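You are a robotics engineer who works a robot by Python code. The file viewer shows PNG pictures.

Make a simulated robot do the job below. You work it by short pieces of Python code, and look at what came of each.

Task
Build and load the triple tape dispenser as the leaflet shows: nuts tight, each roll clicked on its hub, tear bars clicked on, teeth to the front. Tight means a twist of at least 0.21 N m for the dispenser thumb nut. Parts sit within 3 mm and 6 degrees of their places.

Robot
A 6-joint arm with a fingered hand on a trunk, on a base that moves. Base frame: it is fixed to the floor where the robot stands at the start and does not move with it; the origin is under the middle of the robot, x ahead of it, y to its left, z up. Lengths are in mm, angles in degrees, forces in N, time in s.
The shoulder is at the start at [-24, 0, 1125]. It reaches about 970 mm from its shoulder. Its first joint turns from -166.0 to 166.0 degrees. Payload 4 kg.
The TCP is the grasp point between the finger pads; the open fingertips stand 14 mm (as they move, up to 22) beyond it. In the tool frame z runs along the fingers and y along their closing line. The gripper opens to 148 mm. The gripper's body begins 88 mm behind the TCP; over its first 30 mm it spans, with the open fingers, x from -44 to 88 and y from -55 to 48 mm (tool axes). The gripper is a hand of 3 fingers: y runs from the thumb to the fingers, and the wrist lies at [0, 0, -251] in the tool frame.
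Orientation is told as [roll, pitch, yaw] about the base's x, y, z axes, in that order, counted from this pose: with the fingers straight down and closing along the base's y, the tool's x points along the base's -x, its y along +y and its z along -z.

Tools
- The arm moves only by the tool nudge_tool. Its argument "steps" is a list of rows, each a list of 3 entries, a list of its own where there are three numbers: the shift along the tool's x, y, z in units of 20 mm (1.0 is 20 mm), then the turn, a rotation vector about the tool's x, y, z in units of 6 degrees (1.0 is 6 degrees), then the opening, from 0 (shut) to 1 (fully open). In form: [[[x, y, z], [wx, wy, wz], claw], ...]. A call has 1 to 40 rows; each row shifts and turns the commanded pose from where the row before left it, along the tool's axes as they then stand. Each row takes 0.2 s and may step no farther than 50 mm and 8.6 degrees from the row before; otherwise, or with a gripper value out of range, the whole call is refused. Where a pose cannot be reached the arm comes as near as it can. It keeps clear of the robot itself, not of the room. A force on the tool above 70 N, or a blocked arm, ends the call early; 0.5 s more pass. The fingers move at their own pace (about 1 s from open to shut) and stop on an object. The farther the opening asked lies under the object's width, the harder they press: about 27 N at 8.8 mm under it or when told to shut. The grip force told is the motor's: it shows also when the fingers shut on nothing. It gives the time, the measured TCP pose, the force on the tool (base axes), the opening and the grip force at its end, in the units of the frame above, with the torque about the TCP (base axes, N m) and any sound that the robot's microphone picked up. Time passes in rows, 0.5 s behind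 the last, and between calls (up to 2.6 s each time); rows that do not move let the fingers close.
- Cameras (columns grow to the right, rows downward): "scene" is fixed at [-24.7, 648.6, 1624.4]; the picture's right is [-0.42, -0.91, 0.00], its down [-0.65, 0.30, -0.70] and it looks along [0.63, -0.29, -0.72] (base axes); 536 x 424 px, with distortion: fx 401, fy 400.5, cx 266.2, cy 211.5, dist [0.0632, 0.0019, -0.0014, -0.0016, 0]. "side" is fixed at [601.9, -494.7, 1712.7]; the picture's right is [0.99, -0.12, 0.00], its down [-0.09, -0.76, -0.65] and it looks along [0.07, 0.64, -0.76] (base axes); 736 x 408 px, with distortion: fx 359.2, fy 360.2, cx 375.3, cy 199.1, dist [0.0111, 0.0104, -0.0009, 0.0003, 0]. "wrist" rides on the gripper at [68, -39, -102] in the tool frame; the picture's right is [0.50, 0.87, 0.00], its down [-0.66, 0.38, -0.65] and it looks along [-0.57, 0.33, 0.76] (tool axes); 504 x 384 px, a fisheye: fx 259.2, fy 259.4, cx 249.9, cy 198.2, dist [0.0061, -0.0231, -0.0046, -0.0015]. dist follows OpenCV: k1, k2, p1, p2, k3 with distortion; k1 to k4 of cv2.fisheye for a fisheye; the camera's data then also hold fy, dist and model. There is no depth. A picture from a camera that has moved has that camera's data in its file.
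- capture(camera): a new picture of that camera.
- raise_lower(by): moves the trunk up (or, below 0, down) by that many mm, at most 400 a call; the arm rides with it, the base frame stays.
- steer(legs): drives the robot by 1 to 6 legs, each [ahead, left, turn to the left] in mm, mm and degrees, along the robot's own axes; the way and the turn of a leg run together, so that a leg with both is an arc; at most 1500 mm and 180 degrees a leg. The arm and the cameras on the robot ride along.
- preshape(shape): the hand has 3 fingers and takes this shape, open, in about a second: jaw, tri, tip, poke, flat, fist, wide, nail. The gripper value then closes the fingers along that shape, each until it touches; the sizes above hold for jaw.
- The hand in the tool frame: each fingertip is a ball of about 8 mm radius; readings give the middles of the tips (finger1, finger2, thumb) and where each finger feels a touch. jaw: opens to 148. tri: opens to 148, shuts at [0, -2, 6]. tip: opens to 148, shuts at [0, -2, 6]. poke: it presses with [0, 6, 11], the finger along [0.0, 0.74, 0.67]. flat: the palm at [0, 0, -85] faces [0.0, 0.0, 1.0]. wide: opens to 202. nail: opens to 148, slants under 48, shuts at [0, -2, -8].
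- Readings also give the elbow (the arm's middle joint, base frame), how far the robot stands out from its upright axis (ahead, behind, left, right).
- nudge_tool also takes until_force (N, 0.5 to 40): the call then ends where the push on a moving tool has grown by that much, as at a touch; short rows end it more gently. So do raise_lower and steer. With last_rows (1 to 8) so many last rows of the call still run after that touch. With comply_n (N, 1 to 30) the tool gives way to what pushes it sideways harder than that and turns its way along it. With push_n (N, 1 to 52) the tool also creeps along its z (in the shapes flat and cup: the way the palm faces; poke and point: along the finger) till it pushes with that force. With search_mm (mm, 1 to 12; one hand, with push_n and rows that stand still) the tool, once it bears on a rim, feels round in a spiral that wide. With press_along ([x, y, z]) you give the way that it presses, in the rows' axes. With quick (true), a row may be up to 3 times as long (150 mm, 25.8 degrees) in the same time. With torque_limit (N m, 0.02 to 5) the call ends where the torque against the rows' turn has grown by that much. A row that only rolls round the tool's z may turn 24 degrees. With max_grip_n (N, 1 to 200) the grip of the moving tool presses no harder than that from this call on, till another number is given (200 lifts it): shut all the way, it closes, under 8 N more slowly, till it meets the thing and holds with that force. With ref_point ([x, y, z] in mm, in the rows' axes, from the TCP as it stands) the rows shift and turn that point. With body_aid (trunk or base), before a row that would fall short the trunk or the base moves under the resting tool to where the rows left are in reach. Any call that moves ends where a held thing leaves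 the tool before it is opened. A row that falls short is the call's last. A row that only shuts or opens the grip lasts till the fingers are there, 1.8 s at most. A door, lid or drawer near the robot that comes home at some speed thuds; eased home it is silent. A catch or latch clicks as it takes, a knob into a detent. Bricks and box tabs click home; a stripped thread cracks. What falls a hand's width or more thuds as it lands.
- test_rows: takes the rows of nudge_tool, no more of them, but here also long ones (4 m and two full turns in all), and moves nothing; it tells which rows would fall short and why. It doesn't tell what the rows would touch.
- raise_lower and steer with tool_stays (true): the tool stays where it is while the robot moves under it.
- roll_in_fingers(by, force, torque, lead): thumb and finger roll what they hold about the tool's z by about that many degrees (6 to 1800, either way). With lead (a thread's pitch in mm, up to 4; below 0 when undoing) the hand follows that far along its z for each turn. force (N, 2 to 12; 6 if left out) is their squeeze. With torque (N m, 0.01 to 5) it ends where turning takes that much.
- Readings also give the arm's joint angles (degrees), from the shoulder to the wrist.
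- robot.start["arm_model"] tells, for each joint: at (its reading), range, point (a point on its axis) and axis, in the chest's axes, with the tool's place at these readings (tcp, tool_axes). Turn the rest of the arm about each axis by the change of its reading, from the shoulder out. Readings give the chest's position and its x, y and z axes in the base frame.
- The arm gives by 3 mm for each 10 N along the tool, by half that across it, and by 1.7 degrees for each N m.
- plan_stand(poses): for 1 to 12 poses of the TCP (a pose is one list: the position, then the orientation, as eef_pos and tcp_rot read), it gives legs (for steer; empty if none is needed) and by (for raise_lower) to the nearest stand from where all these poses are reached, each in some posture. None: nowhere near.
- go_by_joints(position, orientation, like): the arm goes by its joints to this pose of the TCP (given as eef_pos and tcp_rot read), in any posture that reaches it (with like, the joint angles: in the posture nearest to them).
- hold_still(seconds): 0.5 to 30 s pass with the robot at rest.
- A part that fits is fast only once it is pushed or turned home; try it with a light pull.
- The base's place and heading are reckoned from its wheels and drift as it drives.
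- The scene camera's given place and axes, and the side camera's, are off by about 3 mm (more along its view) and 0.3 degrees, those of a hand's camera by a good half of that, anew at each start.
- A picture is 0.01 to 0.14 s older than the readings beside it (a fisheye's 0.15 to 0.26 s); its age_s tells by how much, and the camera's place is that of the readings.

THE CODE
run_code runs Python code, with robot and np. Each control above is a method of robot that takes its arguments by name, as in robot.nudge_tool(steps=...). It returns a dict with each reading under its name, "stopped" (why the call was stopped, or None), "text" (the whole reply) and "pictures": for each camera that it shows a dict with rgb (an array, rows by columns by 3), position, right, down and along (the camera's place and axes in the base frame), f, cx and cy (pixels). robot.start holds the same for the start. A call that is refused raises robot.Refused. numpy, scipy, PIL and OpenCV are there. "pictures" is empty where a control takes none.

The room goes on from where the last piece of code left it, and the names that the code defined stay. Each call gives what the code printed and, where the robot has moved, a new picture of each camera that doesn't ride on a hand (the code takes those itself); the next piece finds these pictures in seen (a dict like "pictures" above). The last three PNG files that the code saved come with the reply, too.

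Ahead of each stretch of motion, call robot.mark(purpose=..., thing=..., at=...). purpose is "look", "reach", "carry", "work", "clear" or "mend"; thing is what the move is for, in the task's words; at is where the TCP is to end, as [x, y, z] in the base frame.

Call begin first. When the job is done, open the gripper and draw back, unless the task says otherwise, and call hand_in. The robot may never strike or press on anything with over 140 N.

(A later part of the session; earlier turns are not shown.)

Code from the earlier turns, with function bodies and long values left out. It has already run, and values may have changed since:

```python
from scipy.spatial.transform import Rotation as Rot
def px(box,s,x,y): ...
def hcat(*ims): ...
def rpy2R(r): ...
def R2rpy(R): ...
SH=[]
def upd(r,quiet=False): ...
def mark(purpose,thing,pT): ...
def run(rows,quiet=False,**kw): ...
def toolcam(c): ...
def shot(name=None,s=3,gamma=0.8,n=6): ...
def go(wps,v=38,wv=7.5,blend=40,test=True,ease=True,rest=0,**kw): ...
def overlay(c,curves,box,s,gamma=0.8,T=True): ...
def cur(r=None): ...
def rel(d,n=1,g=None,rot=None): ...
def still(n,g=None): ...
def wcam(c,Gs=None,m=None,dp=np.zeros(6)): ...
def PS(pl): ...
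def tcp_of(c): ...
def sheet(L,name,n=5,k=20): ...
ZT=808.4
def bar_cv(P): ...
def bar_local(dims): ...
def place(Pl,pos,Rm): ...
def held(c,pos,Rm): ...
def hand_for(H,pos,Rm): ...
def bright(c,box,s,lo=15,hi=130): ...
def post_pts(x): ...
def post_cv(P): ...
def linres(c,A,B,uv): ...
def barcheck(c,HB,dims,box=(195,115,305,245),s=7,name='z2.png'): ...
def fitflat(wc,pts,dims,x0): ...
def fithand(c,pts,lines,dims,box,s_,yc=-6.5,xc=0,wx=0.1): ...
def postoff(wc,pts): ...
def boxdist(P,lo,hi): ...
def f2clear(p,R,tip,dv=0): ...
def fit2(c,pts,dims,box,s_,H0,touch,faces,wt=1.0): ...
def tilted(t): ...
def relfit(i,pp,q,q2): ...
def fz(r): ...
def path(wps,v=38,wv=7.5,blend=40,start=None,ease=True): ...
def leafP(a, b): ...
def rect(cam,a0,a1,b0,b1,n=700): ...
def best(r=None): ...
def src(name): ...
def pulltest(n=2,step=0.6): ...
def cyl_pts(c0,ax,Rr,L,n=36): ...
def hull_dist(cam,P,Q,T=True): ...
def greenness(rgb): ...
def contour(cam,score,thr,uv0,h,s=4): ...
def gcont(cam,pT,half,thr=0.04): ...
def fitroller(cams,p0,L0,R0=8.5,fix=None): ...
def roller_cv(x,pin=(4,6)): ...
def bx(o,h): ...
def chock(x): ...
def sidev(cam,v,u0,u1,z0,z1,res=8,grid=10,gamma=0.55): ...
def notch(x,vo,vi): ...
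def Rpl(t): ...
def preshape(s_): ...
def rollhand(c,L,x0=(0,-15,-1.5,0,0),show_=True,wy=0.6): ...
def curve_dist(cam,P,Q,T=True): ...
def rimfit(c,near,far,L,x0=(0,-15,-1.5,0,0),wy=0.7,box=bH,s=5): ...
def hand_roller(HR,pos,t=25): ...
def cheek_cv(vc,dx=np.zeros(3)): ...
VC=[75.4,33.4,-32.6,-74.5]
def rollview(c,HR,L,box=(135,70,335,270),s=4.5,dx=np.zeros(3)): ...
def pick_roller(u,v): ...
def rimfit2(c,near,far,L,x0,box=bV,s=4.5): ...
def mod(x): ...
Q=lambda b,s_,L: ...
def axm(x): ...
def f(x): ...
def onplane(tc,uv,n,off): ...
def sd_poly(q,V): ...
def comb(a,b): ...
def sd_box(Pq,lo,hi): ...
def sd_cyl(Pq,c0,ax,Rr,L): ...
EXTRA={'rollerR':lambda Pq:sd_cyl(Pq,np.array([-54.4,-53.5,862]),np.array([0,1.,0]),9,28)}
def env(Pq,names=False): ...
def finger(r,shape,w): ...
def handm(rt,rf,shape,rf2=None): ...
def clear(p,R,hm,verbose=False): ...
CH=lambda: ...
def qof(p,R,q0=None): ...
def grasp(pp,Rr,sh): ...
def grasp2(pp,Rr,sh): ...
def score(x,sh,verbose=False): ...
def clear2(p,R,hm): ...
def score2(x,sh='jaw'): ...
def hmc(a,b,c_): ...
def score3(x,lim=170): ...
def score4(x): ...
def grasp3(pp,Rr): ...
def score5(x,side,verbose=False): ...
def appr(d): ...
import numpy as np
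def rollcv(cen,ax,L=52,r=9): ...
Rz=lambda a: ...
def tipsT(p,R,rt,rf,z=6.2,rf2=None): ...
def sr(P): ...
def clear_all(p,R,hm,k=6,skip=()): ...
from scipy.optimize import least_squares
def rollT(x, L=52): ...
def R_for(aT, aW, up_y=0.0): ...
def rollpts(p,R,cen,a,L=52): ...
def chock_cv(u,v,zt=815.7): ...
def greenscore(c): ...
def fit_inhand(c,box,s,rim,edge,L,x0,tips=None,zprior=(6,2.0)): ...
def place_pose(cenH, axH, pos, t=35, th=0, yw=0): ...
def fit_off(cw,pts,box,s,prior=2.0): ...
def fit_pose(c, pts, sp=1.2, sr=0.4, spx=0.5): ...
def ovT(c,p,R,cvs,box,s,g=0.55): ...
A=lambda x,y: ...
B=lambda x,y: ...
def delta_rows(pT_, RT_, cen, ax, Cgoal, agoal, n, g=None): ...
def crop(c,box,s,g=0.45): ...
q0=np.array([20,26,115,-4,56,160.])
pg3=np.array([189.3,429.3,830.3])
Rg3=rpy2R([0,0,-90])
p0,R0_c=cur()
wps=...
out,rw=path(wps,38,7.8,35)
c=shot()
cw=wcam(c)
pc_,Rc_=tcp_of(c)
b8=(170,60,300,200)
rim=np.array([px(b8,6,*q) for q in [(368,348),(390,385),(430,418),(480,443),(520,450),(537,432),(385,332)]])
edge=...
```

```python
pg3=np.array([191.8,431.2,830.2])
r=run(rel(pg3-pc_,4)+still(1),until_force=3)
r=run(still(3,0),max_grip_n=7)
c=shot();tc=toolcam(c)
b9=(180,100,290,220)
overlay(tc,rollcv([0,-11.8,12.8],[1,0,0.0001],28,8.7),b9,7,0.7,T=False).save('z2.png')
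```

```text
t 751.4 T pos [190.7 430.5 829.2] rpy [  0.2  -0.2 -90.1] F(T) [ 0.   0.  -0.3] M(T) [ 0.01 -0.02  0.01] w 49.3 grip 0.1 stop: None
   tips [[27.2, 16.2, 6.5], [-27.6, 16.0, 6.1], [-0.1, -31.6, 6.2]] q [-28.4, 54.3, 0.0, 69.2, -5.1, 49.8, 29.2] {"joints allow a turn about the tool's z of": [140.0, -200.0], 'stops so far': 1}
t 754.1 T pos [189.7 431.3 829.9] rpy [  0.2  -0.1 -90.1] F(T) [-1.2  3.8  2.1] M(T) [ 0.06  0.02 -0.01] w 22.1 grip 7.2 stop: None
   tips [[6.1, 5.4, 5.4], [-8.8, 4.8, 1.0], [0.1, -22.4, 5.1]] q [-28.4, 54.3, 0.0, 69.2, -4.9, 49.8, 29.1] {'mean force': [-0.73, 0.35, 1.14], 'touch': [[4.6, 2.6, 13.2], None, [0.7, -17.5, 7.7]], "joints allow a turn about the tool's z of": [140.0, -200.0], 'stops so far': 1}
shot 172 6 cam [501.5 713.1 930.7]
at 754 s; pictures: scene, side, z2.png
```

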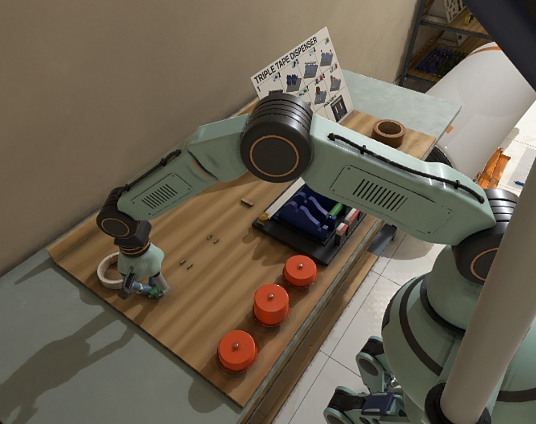

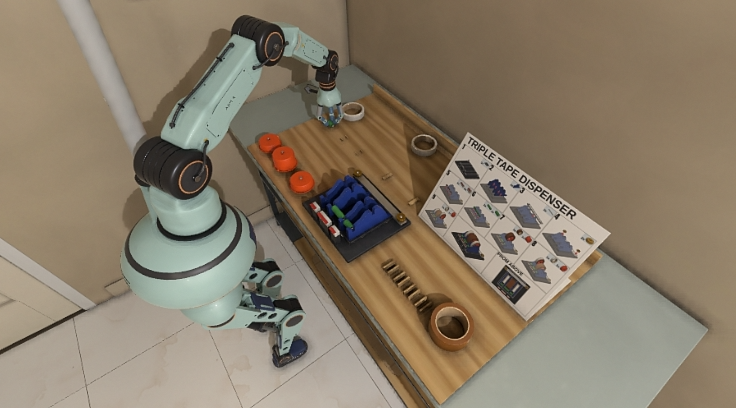

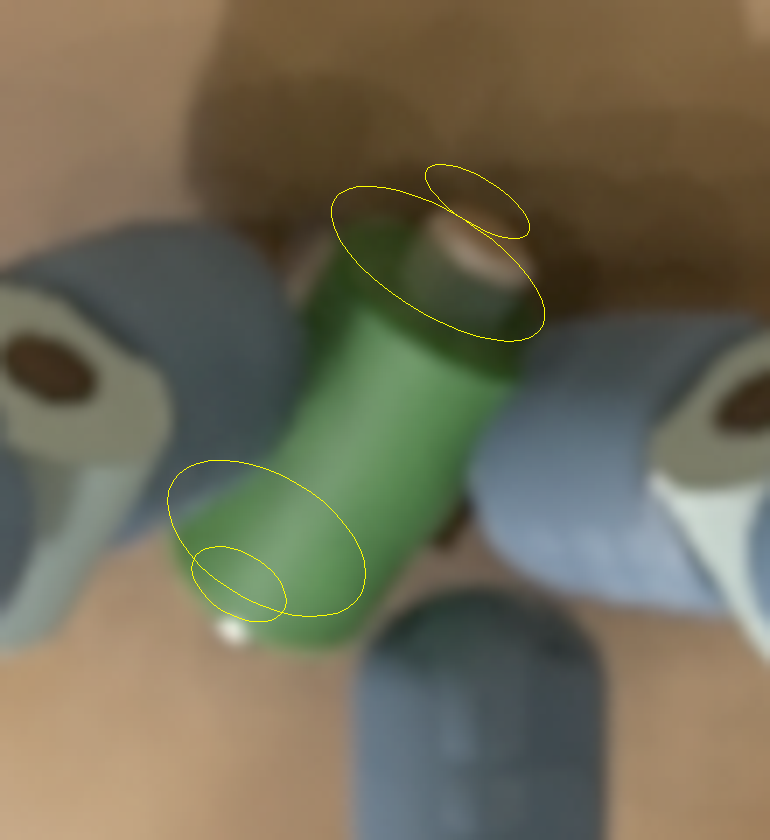

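```python
rim=[(337,240),(350,290),(400,335),(460,368),(505,380),(375,214)]
edge=[(312,290),(172,545),(190,592),(270,648),(315,655),(355,640),(395,580),(435,520),(465,470)]
cenS,axS=fit_inhand(c,b9,7,rim,edge,28,[-1,-9,9,0,0],None,zprior=(9,4))
overlay(tc,rollcv(cenS,axS,28,8.7),b9,7,0.7,T=False).save('z2.png')
for b in r['fingertips']:
    d=np.array(b)-cenS;print(d@axS,d-(d@axS)*axS,np.linalg.norm(d-(d@axS)*axS))
```

```text
cen [ -0.37 -11.16   8.9 ] a [ 1.    0.   -0.01] r 8.53627711164821 rms 0.44 sd [0.67 0.25 1.03 0.01 0.01 0.11]
6.526537678941956 [-0.06 16.55 -3.41] 16.900993095584674
-8.307975853980112 [-0.12 15.96 -8.02] 17.86296235796355
0.5210901101659076 [ -0.05 -11.24  -3.79] 11.86651782019516
at 754 s; pictures: z2.png
```

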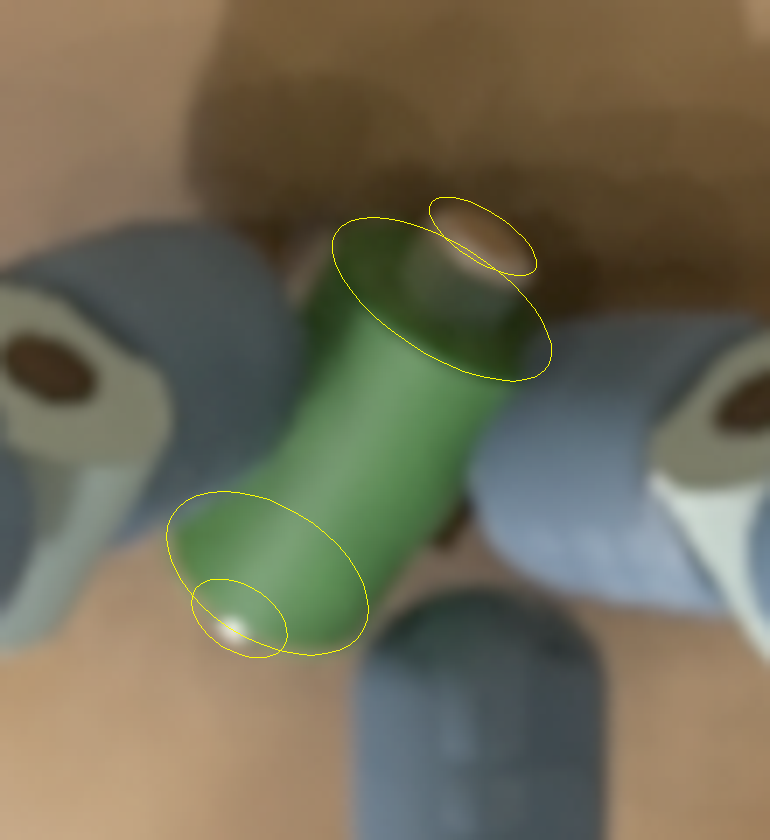

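```python
mark('mend','short roller',cur()[0]+[1.2,-2,1.3])
r=run(still(1,42)+rel([1.2,-2.0,1.3],1,g=42)+still(2,42))
c=shot();cw=wcam(c);pc_,Rc_=tcp_of(c);print(pc_)
overlay(cw,rollcv([179.9,428.5,816.7],[0,1,0],28,8.7)+chock_cv(179.9,431.3),b9,7,0.7).save('z2.png')
```

```text
t 755.7 T pos [192.2 427.7 830.8] rpy [  0.1  -0.2 -90.1] F(T) [ 0.7 -0.3  1.8] M(T) [-0.01 -0.03  0.  ] w 42.6 grip 0.0 stop: None
   tips [[24.7, 15.0, 5.9], [-25.2, 13.9, 6.1], [-0.1, -29.2, 6.1]] q [-28.1, 54.2, 0.0, 69.1, -5.0, 49.9, 28.9] {'mean force': [-0.4, 0.09, 0.06], "joints allow a turn about the tool's z of": [140.0, -200.0], 'stops so far': 1}
shot 173 6 cam [504.5 711.6 931.9]
[192.14 427.74 830.73]
at 756 s; pictures: scene, side, z2.png
```

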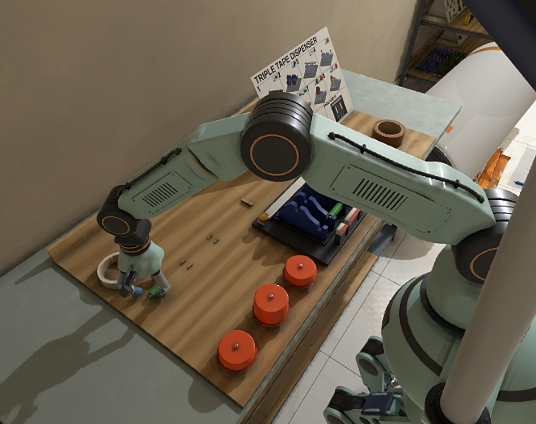

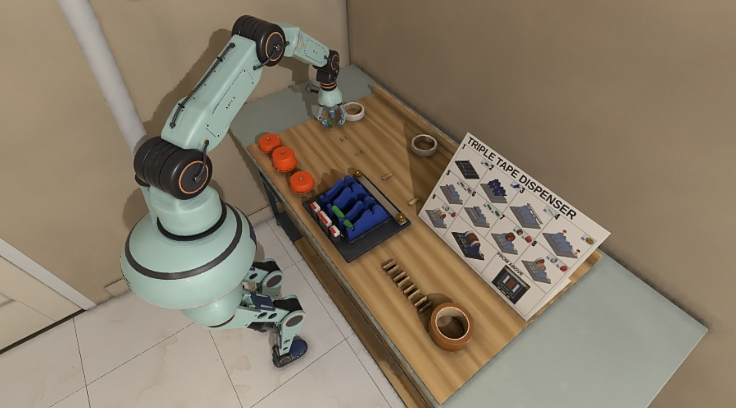

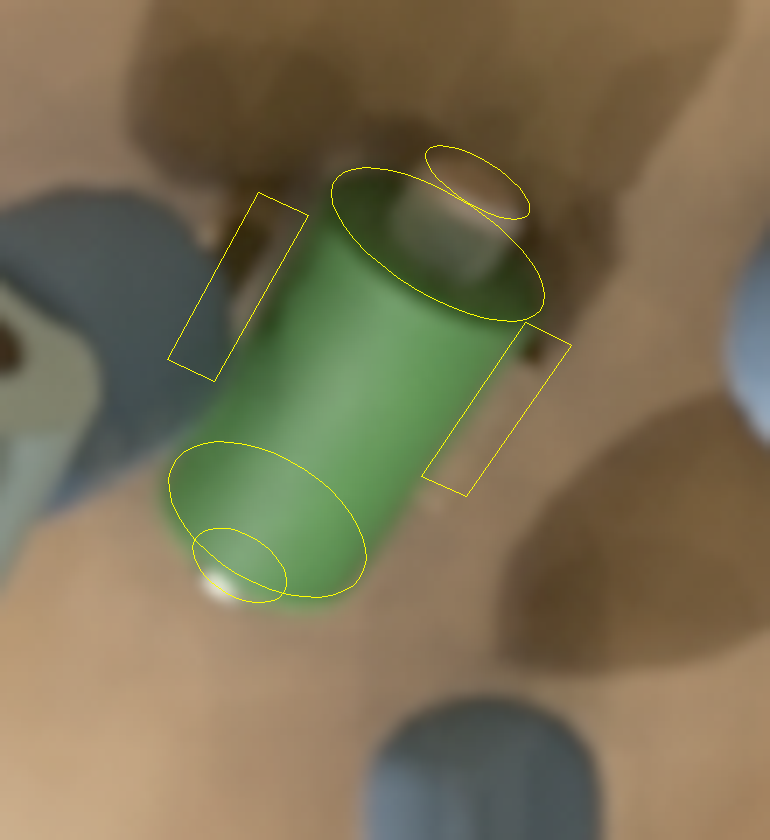

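```python
rows=[]
for g in (35,28,22,16,10,4,0): rows+=rel([0,0,-0.06],1,g=g)
r=run(rows+still(2,0),max_grip_n=7)
c=shot();tc=toolcam(c)
overlay(tc,rollcv([0,-11.8,13.2],[1,0,0.0001],28,8.7),b9,7,0.7,T=False).save('z2.png')
```

```text
t 782.7 T pos [191.4 428.3 831. ] rpy [  0.1  -0.2 -89.9] F(T) [-4.7 -0.6  2. ] M(T) [-0.01  0.08  0.01] w 32.6 grip 4.8 stop: None
   tips [[15.5, 8.0, 3.4], [-13.4, 8.2, 3.1], [-0.5, -24.4, 5.2]] q [-28.1, 54.3, 0.0, 68.9, -4.9, 50.2, 28.9] {'mean force': [-2.9, -2.74, 1.15], 'touch': [None, None, [0.8, -19.3, 8.0]], "joints allow a turn about the tool's z of": [140.0, -200.0], 'stops so far': 1}
shot 174 6 cam [504.1 711.7 932.4]
at 785 s; pictures: scene, side, z2.png
```

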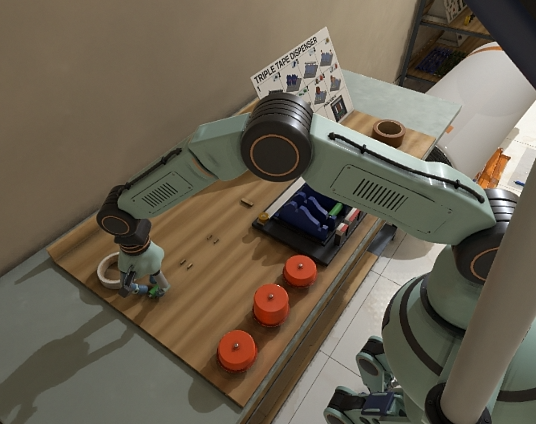

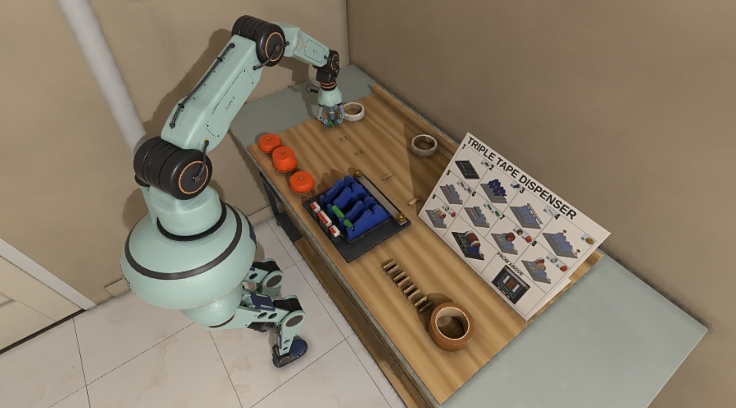

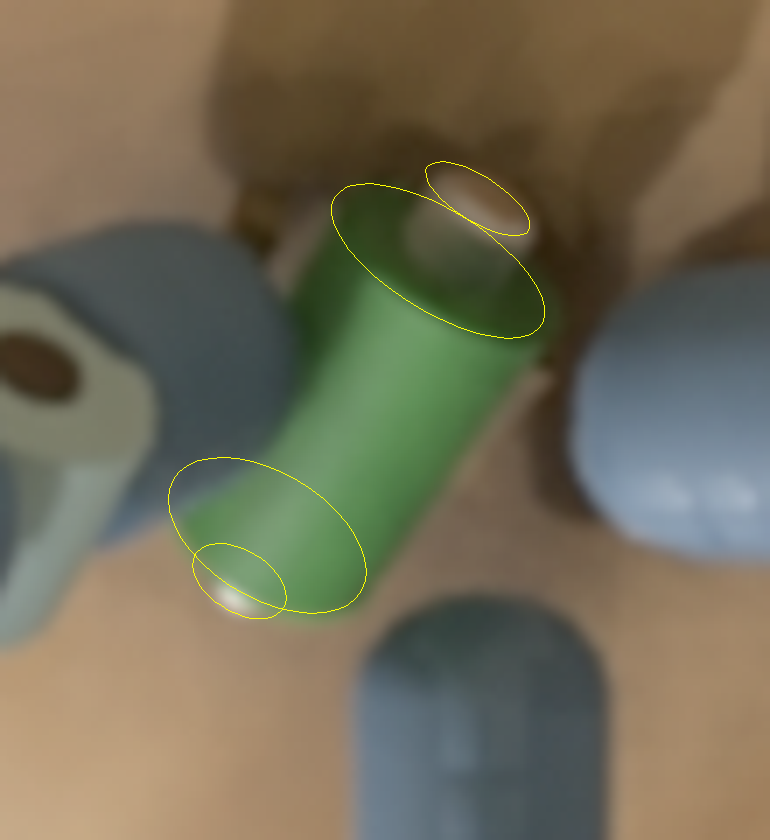

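```python
r=run(still(2,0),max_grip_n=9)
c=shot();tc=toolcam(c)
overlay(tc,rollcv([0,-11.8,13.2],[1,0,0.0001],28,8.7),b9,7,0.7,T=False).save('z2.png')
```

```text
t 787.5 T pos [191.4 428.3 831. ] rpy [  0.1  -0.2 -89.9] F(T) [-3.5 -0.2  1.6] M(T) [0.01 0.05 0.04] w 32.6 grip 5.3 stop: None
   tips [[15.5, 8.0, 3.4], [-13.4, 8.2, 3.1], [-0.5, -24.4, 5.2]] q [-28.1, 54.3, 0.0, 68.9, -4.9, 50.2, 28.9] {'mean force': [-3.64, -2.64, 1.72], 'touch': [None, None, [-0.3, -19.2, 8.5]], "joints allow a turn about the tool's z of": [140.0, -200.0], 'stops so far': 1}
shot 175 6 cam [504.1 711.7 932.4]
at 790 s; pictures: scene, side, z2.png
```

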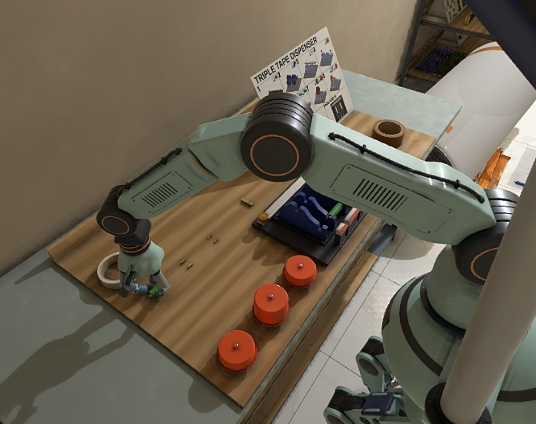

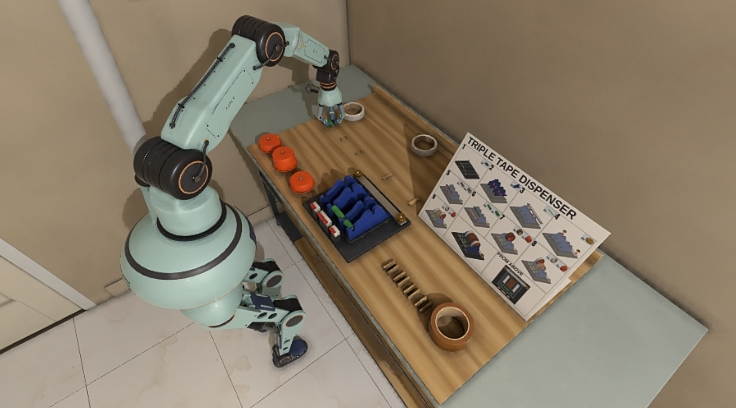

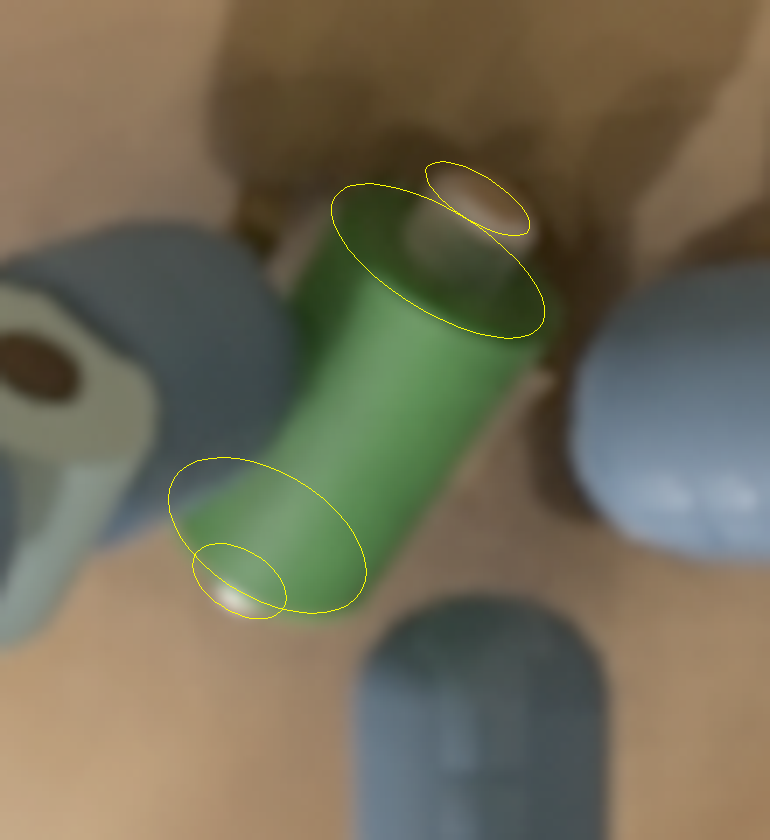

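```python
p0,R0_c=cur();ax0=np.array([180.,428,817.])
Rd=Rot.from_euler('y',-5,degrees=True).as_matrix()
p1=ax0+Rd@(p0+[0.6,0,0]-ax0)+[0,0,0.1];print(p1-p0,(Rd@R0_c)[:,1])
r=run(still(1,42)+rel(p1-p0,1,g=42,rot=[0,-5,0])+still(1,42),max_grip_n=7)
r=run(still(2,0),max_grip_n=7)
c=shot();tc=toolcam(c)
overlay(tc,rollcv([0,-11.8,13.2],[1,0,0.0001],28,8.7),b9,7,0.7,T=False).save('z2.png')
```

```text
[-0.67  0.    1.1 ] [1.   0.   0.09]
t 794.0 T pos [192.1 426.9 831. ] rpy [  4.9   0.1 -90.1] F(T) [-0.2  0.2 -0.2] M(T) [ 0.01  0.02 -0.01] w 42.6 grip 0.0 stop: None
   tips [[25.1, 14.9, 5.5], [-25.5, 15.2, 6.0], [0.5, -28.9, 6.6]] q [-28.8, 51.5, 0.0, 75.3, -8.7, 42.4, 32.5] {'touch': [None, None, [-0.7, -26.7, 13.0]], "joints allow a turn about the tool's z of": [140.0, -200.0], 'stops so far': 1}
t 796.3 T pos [191.  428.2 832.1] rpy [  4.8   0.  -90.1] F(T) [-1.4 -0.1  1. ] M(T) [-0.02  0.09  0.01] w 18.4 grip 7.1 stop: None
   tips [[6.1, 1.9, 5.5], [-6.3, 0.6, 4.8], [-0.2, -24.9, 5.3]] q [-28.9, 51.5, 0.0, 75.2, -8.6, 42.5, 32.5] {'mean force': [-0.6, -0.77, 1.44], 'touch': [None, None, [-1.8, -24.0, 11.4]], "joints allow a turn about the tool's z of": [140.0, -200.0], 'stops so far': 1}
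shot 176 6 cam [497.1 705.7 929.5]
at 796 s; pictures: scene, side, z2.png
```

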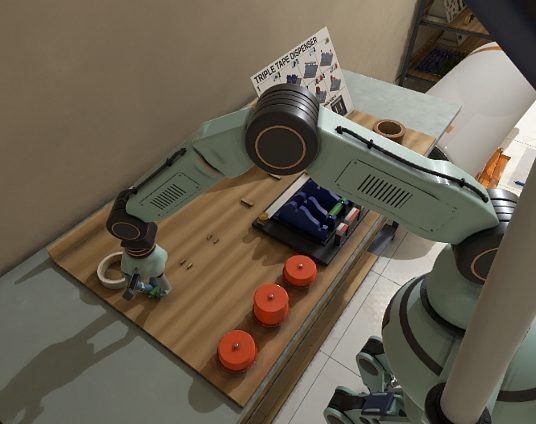

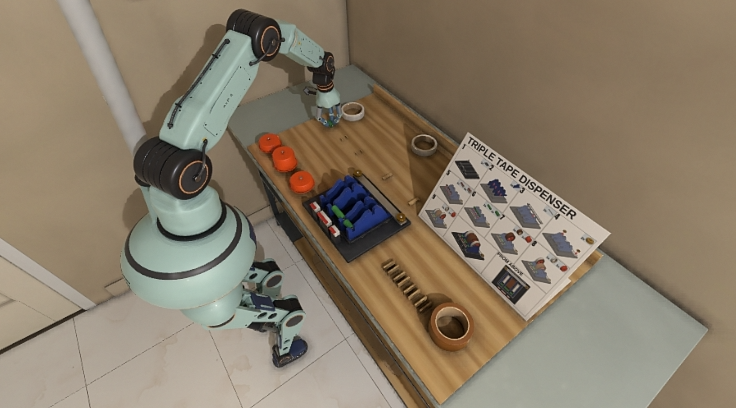

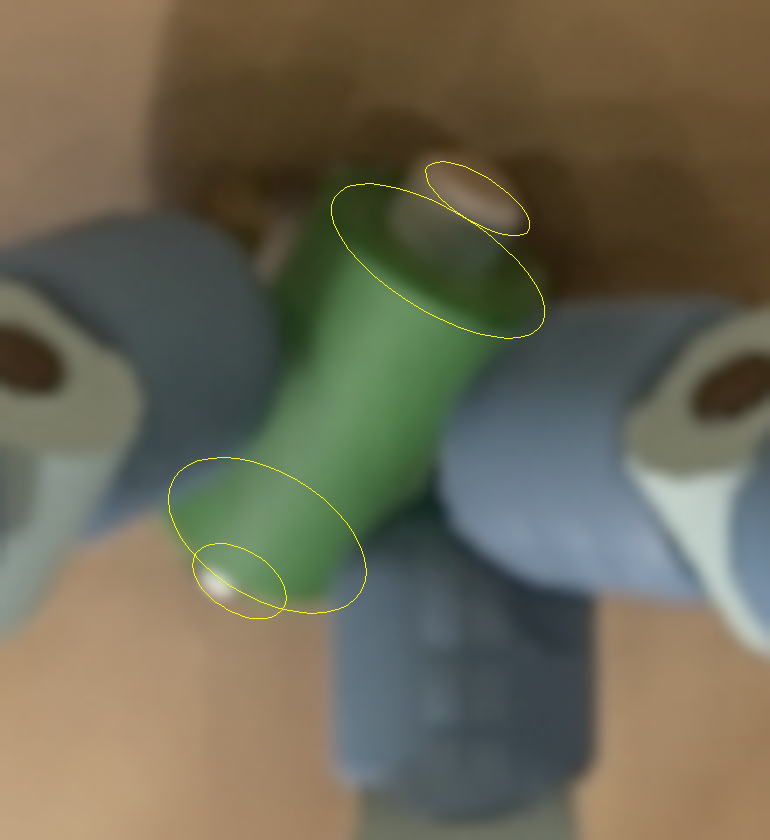

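```python
p0,R0_c=cur();tb=p0+R0_c@np.array([0,-24.9,5.3])
Rd=Rot.from_euler('y',5,degrees=True).as_matrix()
p1=tb+Rd@(p0-tb)+[-0.8,0,0];print(p1-p0)
r=run(rel(p1-p0,3,rot=[0,5,0])+still(2),until_force=5)
c=shot();tc=toolcam(c)
overlay(tc,rollcv([0,-11.8,13.2],[1,0,0.0001],28,8.7),b9,7,0.7,T=False).save('z2.png')
```

```text
[-0.25  0.   -2.15]
t 797.5 T pos [191.6 428.2 830.5] rpy [  0.3   0.  -90.1] F(T) [-0.1 -0.6  3.5] M(T) [ 0.01 -0.    0.  ] w 16.6 grip 7.1 stop: None
   tips [[6.1, 1.9, 5.5], [-5.4, 1.3, 4.9], [-0.2, -24.1, 5.1]] q [-28.1, 54.1, 0.0, 69.4, -4.8, 49.7, 28.8] {'mean force': [-0.26, 0.01, 3.46], 'touch': [None, None, [-1.2, -20.9, 9.0]], "joints allow a turn about the tool's z of": [140.0, -200.0], 'stops so far': 1}
shot 177 6 cam [503.8 710.6 931.7]
at 798 s; pictures: scene, side, z2.png
```

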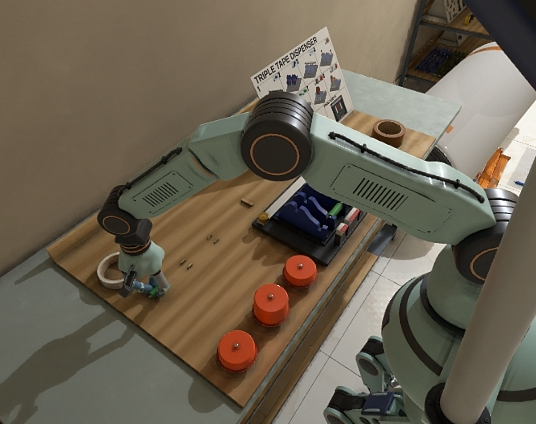

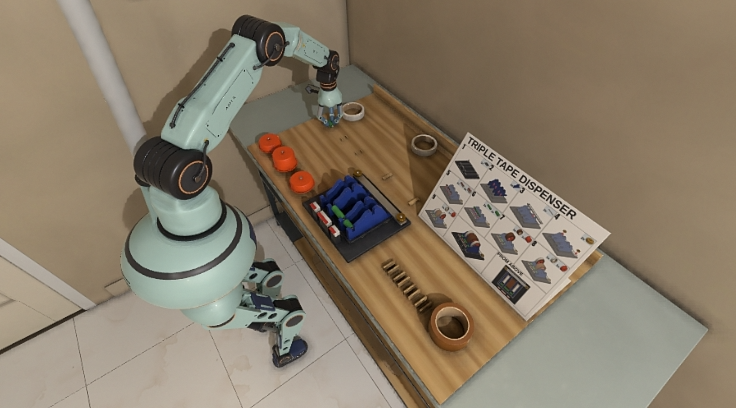

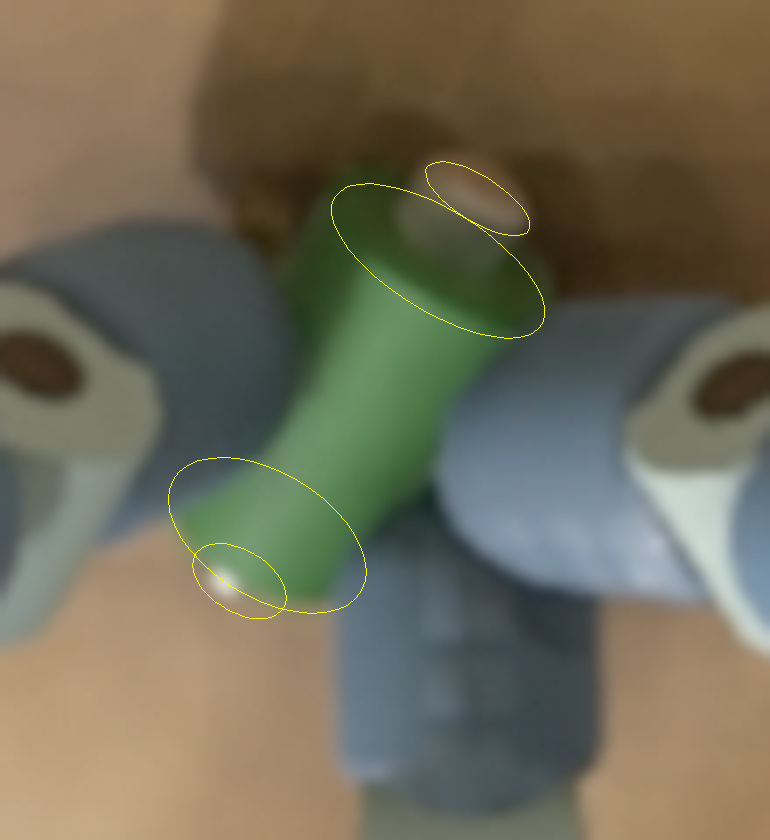

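```python
mark('carry','short roller',[-58,54,880])
r=run(rel([0,0,6],3)+rel([0,0,10],2)+still(1))
c=shot();tc=toolcam(c)
overlay(tc,rollcv([0,-11.8,13.2],[1,0,0.0001],28,8.7),b9,8,0.7,T=False).save('z2.png')
```

```text
t 798.8 T pos [191.1 427.2 844.7] rpy [  0.3   0.  -90.1] F(T) [-0.5  0.4  0.1] M(T) [ 0.   -0.01  0.01] w 15.5 grip 7.0 stop: None
   tips [[6.1, 1.9, 5.5], [-5.6, 1.5, 4.9], [-0.6, -22.5, 5.0]] q [-28.1, 52.7, 0.0, 69.8, -4.8, 50.8, 28.7] {'touch': [None, None, [0.1, -19.4, 6.7]], "joints allow a turn about the tool's z of": [140.0, -200.0], 'stops so far': 1}
shot 178 6 cam [505.3 710.1 945.8]
at 799 s; pictures: scene, side, z2.png
```

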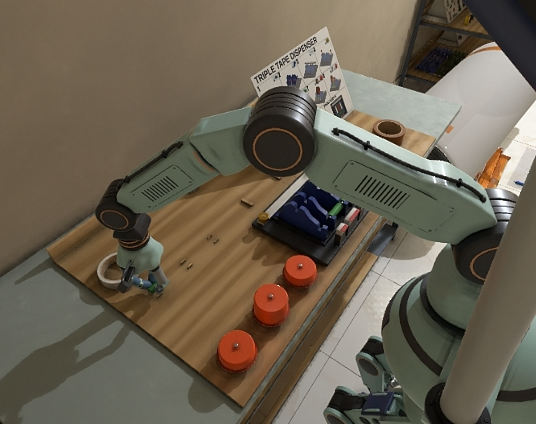

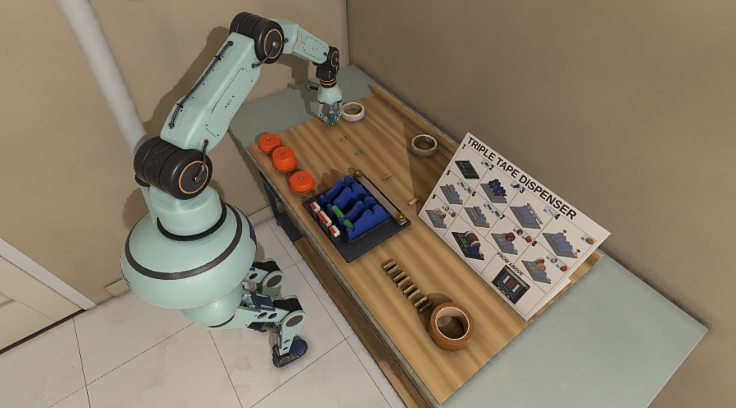

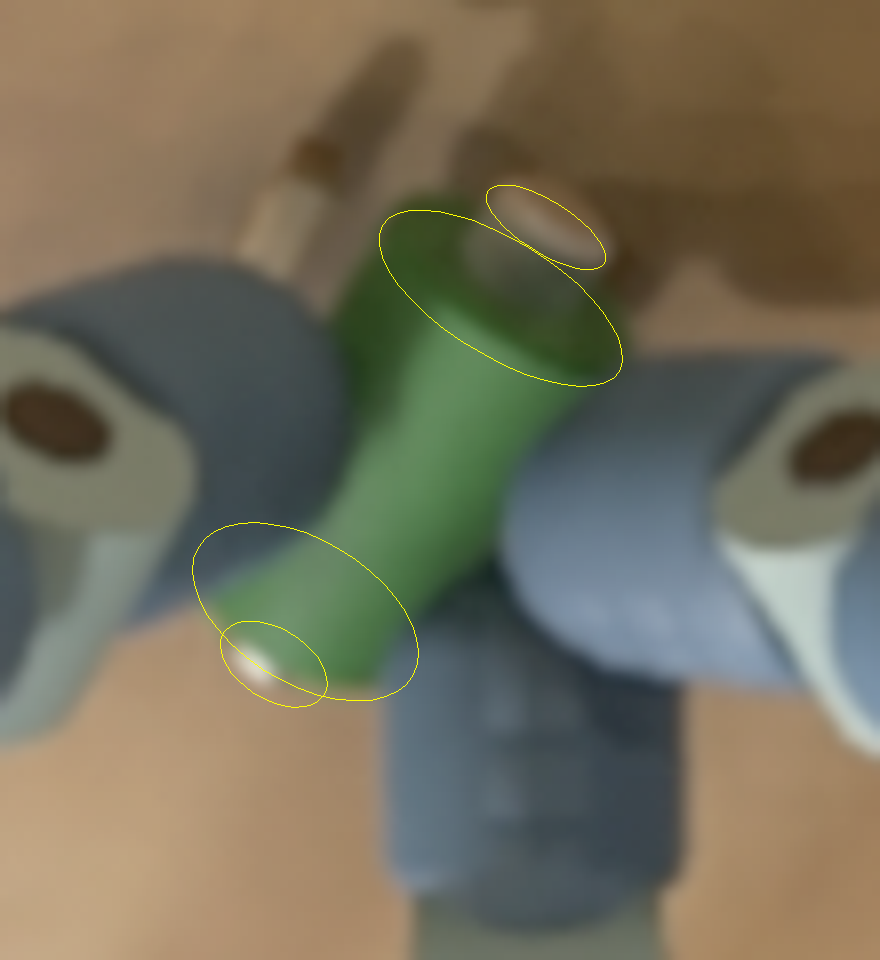

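```python
r=upd(robot.hold_still(seconds=2.0))
c2=shot()
a1=np.asarray(SH[-2]['rgb']).astype(float);a2=np.asarray(c2['rgb']).astype(float)
import cv2
def shift_of(c1,c2,box):
    g=lambda c:np.float32(np.asarray(c['rgb']).astype(float)[box[1]:box[3],box[0]:box[2]].mean(-1))
    W=np.eye(2,3,dtype=np.float32)
    cc,W=cv2.findTransformECC(g(c1),g(c2),W,cv2.MOTION_TRANSLATION,(3,100,1e-6),None,1);return W[:,2].round(2),round(cc,3)
print(shift_of(SH[-2],c2,(204,175,224,190)),shift_of(SH[-2],c2,(228,120,258,148)))
hcat(crop(SH[-2],b9,7,0.6),crop(c2,b9,7,0.6)).save('z2.png')
```

```text
t 800.8 T pos [191.6 427.4 844.9] rpy [  0.3   0.  -90.1] F(T) [-0.6 -0.  -0.5] M(T) [0.   0.01 0.04] w 15.5 grip 7.1 stop: None
   tips [[6.1, 1.9, 5.5], [-5.6, 1.5, 4.9], [-0.6, -22.5, 5.0]] q [-28.1, 52.7, 0.0, 69.7, -4.8, 50.8, 28.7] {'mean force': [-0.11, -0.04, -0.13], 'touch': [None, None, [0.2, -19.3, 6.6]], 'stops so far': 1}
shot 179 6 cam [505.4 710.2 945.6]
(array([ 0.02, -0.03], dtype=float32), 0.999) (array([0.36, 0.25], dtype=float32), 0.935)
at 801 s; pictures: scene, side, z2.png
```

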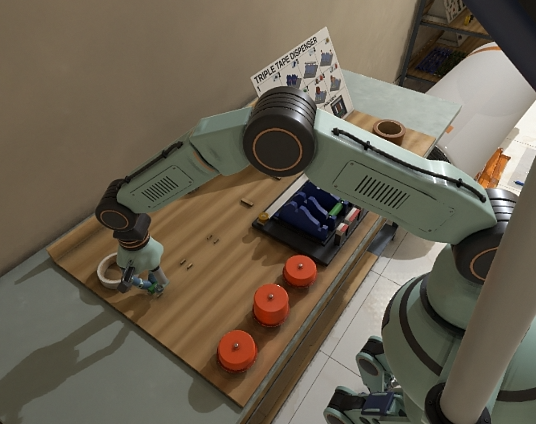

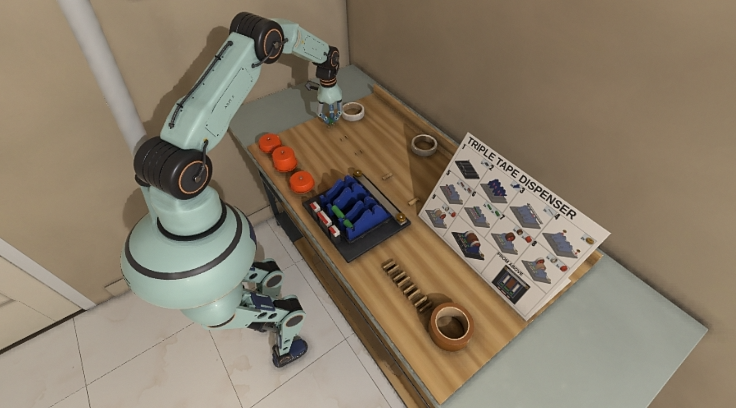

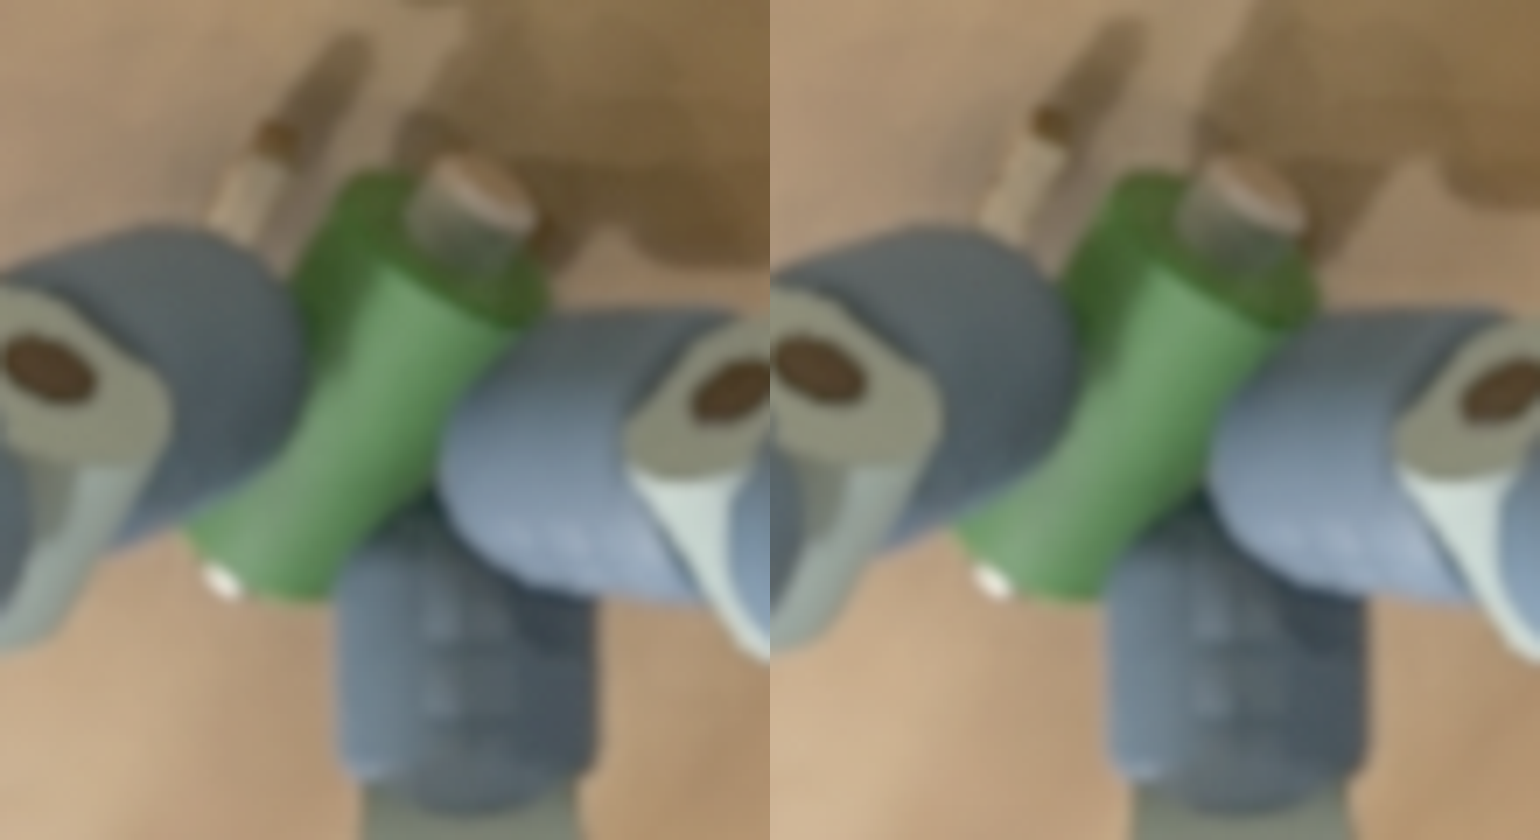

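```python
rim=[(345,185),(352,225),(400,278),(455,312),(505,332),(550,303),(535,258),(385,170),(415,182)]
edge=[(325,215),(298,265),(186,533),(200,560),(255,596),(295,605),(325,600),(400,510),(425,482)]
cenS,axS=fit_inhand(c2,b9,7,rim,edge,28,[0,-11,14,0,0],None,zprior=(14.3,0.8))
print(shift_of(SH[177],c2,(204,175,224,190)))
pH,RH=place_pose(cenS,axS,[-54.0,54.4,888],30,3,1.0)
print(R2rpy(RH),qof(pH,RH,q0)[0])
for zr,th_ in [(878,3),(872,2),(868,2),(866,2)]:
    p_,R_=place_pose(cenS,axS,[-54.0,54.4,zr],30,th_,1.0);print(zr,qof(p_,R_,q0)[0][5],clear_all(p_,R_,handm(24,7,'jaw'),2),min(clear_all(p_+[1.5,0,0.5],R_,handm(29,rf,'jaw'),1)[0] for rf in [12,16,20,24,28]))
overlay(toolcam(c2),rollcv(cenS,axS,28,8.6),b9,7,0.6,T=False).save('z2.png')
```

```text
cen [  0.86 -12.29  13.24] a [1.   0.06 0.01] r 8.824407786011871 rms 0.48 sd [0.26 0.13 0.44 0.01 0.01 0.08]
(array([-0.24, -0.14], dtype=float32), 0.935)
[29.81 -4.37 94.09] [ 11.19  29.43 113.22  -4.25  59.63 164.1 ]
878 164.2282673983183 [(1.0, 't9', 'cheek75'), (7.7, 't9', 'cheek33')] (0.7, 't9', 'cheek75')
872 165.6884226497232 [(0.5, 't9', 'cheek75'), (6.5, 'a0', 'cheek33')] (0.2, 't9', 'cheek75')
868 165.75269855564252 [(0.5, 't9', 'cheek75'), (3.5, 'a0', 'cheek33')] (0.2, 't9', 'cheek75')
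866 165.7820478816622 [(0.5, 't9', 'cheek75'), (2.2, 'a0', 'cheek33')] (0.2, 'a0', 'cheek33')
at 801 s; pictures: z2.png
```

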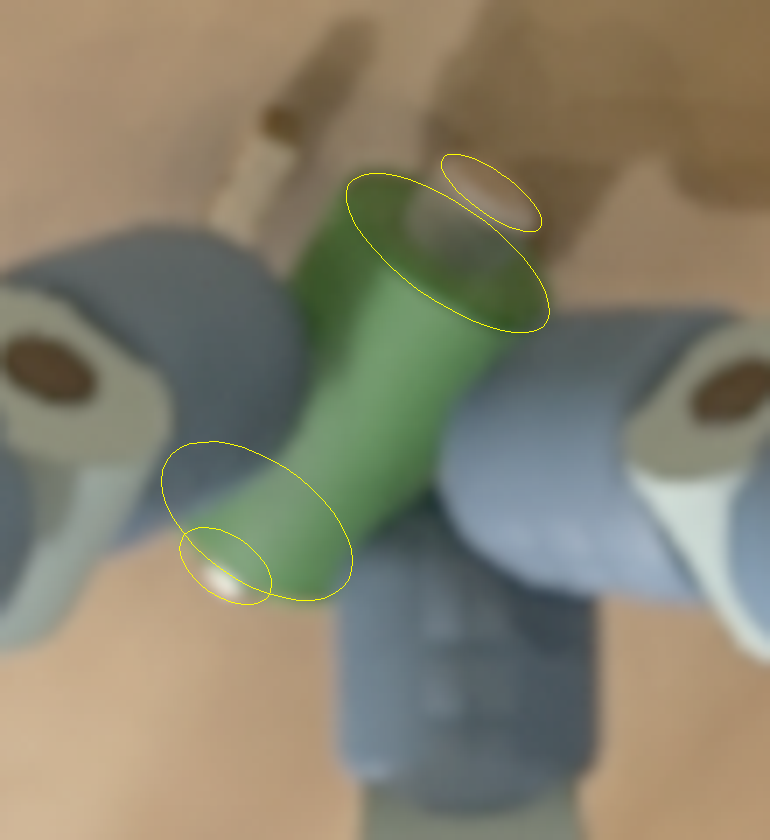

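```python
axS=np.array([1,0.035,0.005]);axS/=np.linalg.norm(axS)
pH,RH=place_pose(cenS,axS,[-54.0,53.3,885],30,2,0)
for zr,th_ in [(878,2),(868,1.5)]:
    p_,R_=place_pose(cenS,axS,[-54.0,54.0,zr],30,th_,0);print(zr,qof(p_,R_,q0)[0][5],clear_all(p_,R_,handm(24,7,'jaw'),2))
p0,R0_c=cur()
wps=[(p0+[-8,-15,45],rpy2R([0,0,-104]),None),(np.array([80,240,960.]),rpy2R([8,0,-180]),None),(pH+[8,10,68],RH@Rz(-8),None),(pH+[0,0,35],RH,None),(pH,RH,None)]
out,rw=path(wps,30,7.0,35)
print(len(rw),min(clear_all(o[0],o[1],handm(24,7,'jaw'),1,skip=('table',))[0] for o in out))
r=go(wps,30,7.0,35,rest=2)
c=shot();cw=wcam(c);pc_,Rc_=tcp_of(c);print('roller',pc_+Rc_@cenS,Rc_@axS)
cvs=rollcv(pc_+Rc_@cenS,Rc_@axS,28,8.6)+cheek_cv(VC[0])+cheek_cv(VC[1])
bx4=(150,50,310,210)
hcat(overlay(cw,cvs,bx4,5,0.5),overlay(cw,[],bx4,5,0.5)).save('z2.png')
```

```text
878 167.25743815916476 [(3.0, 't9', 'cheek75'), (5.6, 't9', 'cheek33')]
868 168.09689214547785 [(2.8, 't9', 'cheek75'), (3.7, 'a0', 'cheek33')]
29 (5.2, 't7', 'cheek75')
t 807.1 T pos [-56.7  53.7 904.5] rpy [30.6 -2.7 92.1] F(T) [ 0.1 -0.  -0.8] M(T) [-0.01  0.   -0.02] w 15.0 grip 6.8 stop: None
   tips [[6.1, 1.9, 5.5], [-5.6, 1.5, 4.9], [-0.6, -22.5, 5.0]] q [10.7, 29.9, 0.0, 112.7, -4.7, 60.2, 167.3] {'mean force': [0.36, 0.3, -0.56], 'touch': [None, None, [-0.2, -19.5, 7.5]], "joints allow a turn about the tool's z of": [0.0, -340.0], 'stops so far': 1}
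shot 180 6 cam [655.3 208.3 967.7]
roller [-53.03  53.65 886.52] [ 0.   -1.   -0.03]
at 807 s; pictures: scene, side, z2.png
```

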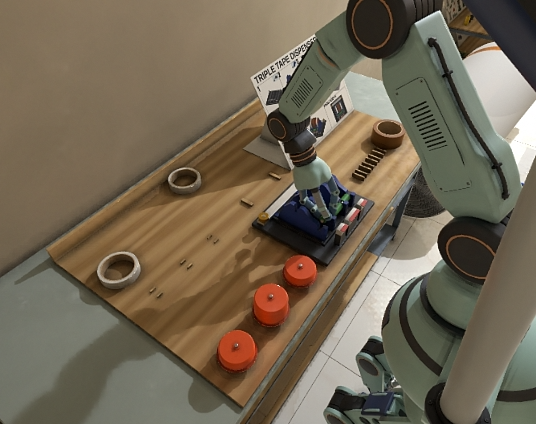

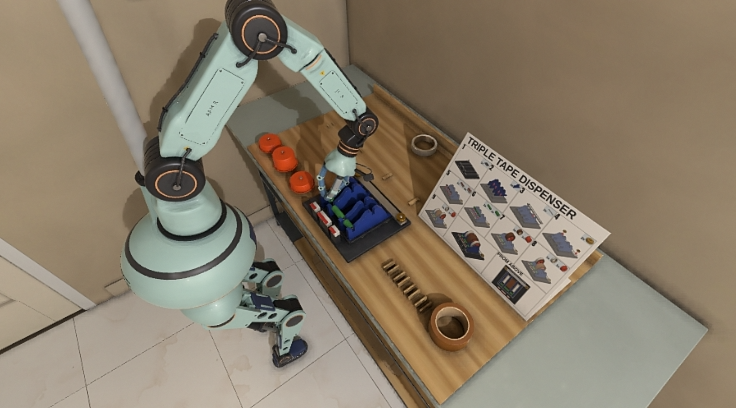

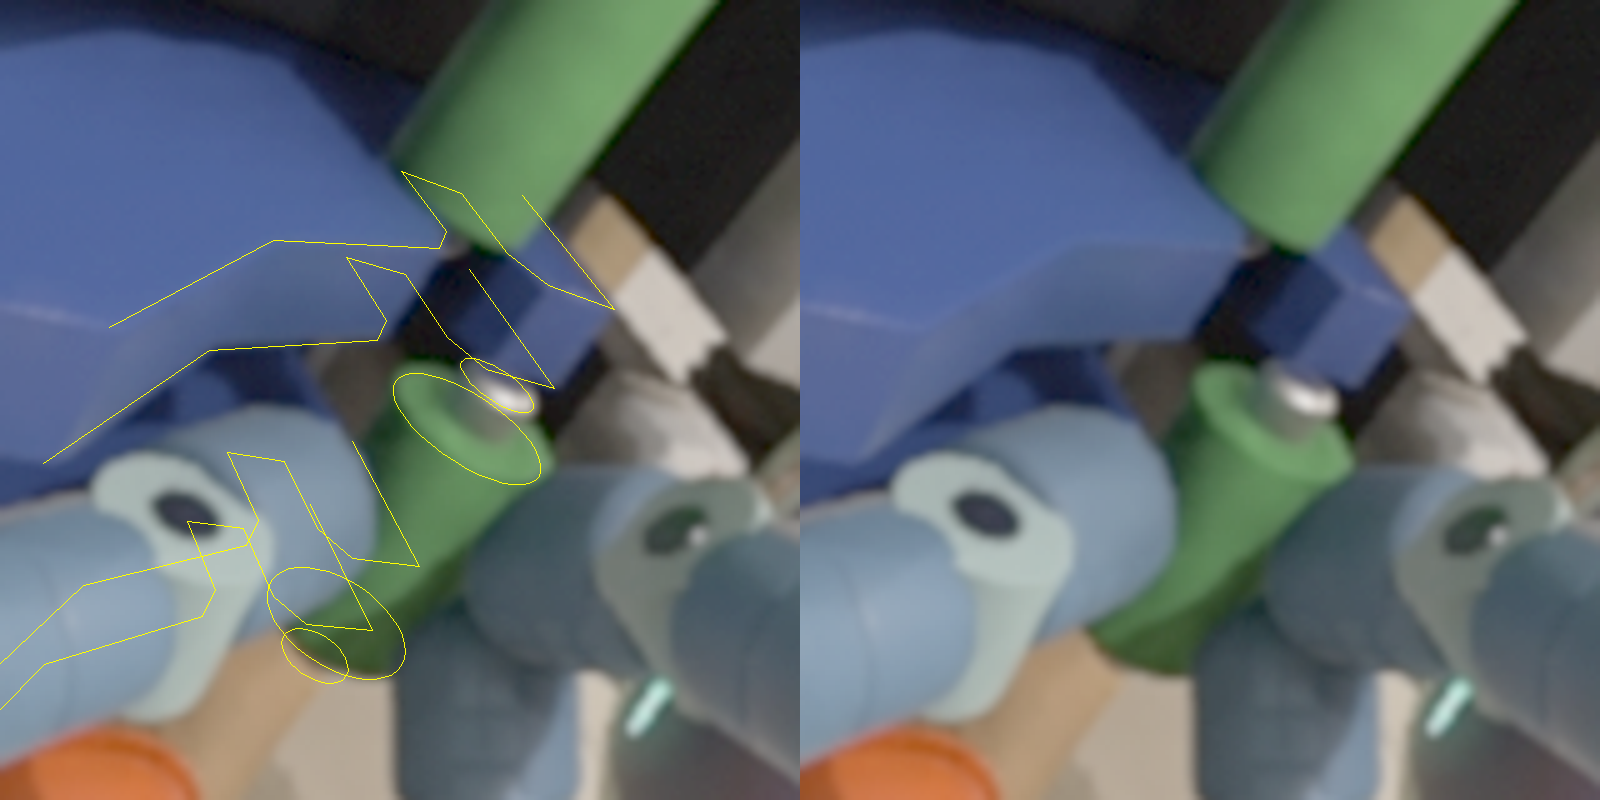

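```python
b10=(195,112,275,195)
hcat(overlay(toolcam(SH[179]),rollcv(cenS,axS,28,8.6),b10,9,0.6,T=False),overlay(toolcam(c),rollcv(cenS,axS,28,8.6),b10,9,0.6,T=False)).save('z2.png')
```

```text
at 807 s; pictures: z2.png
```

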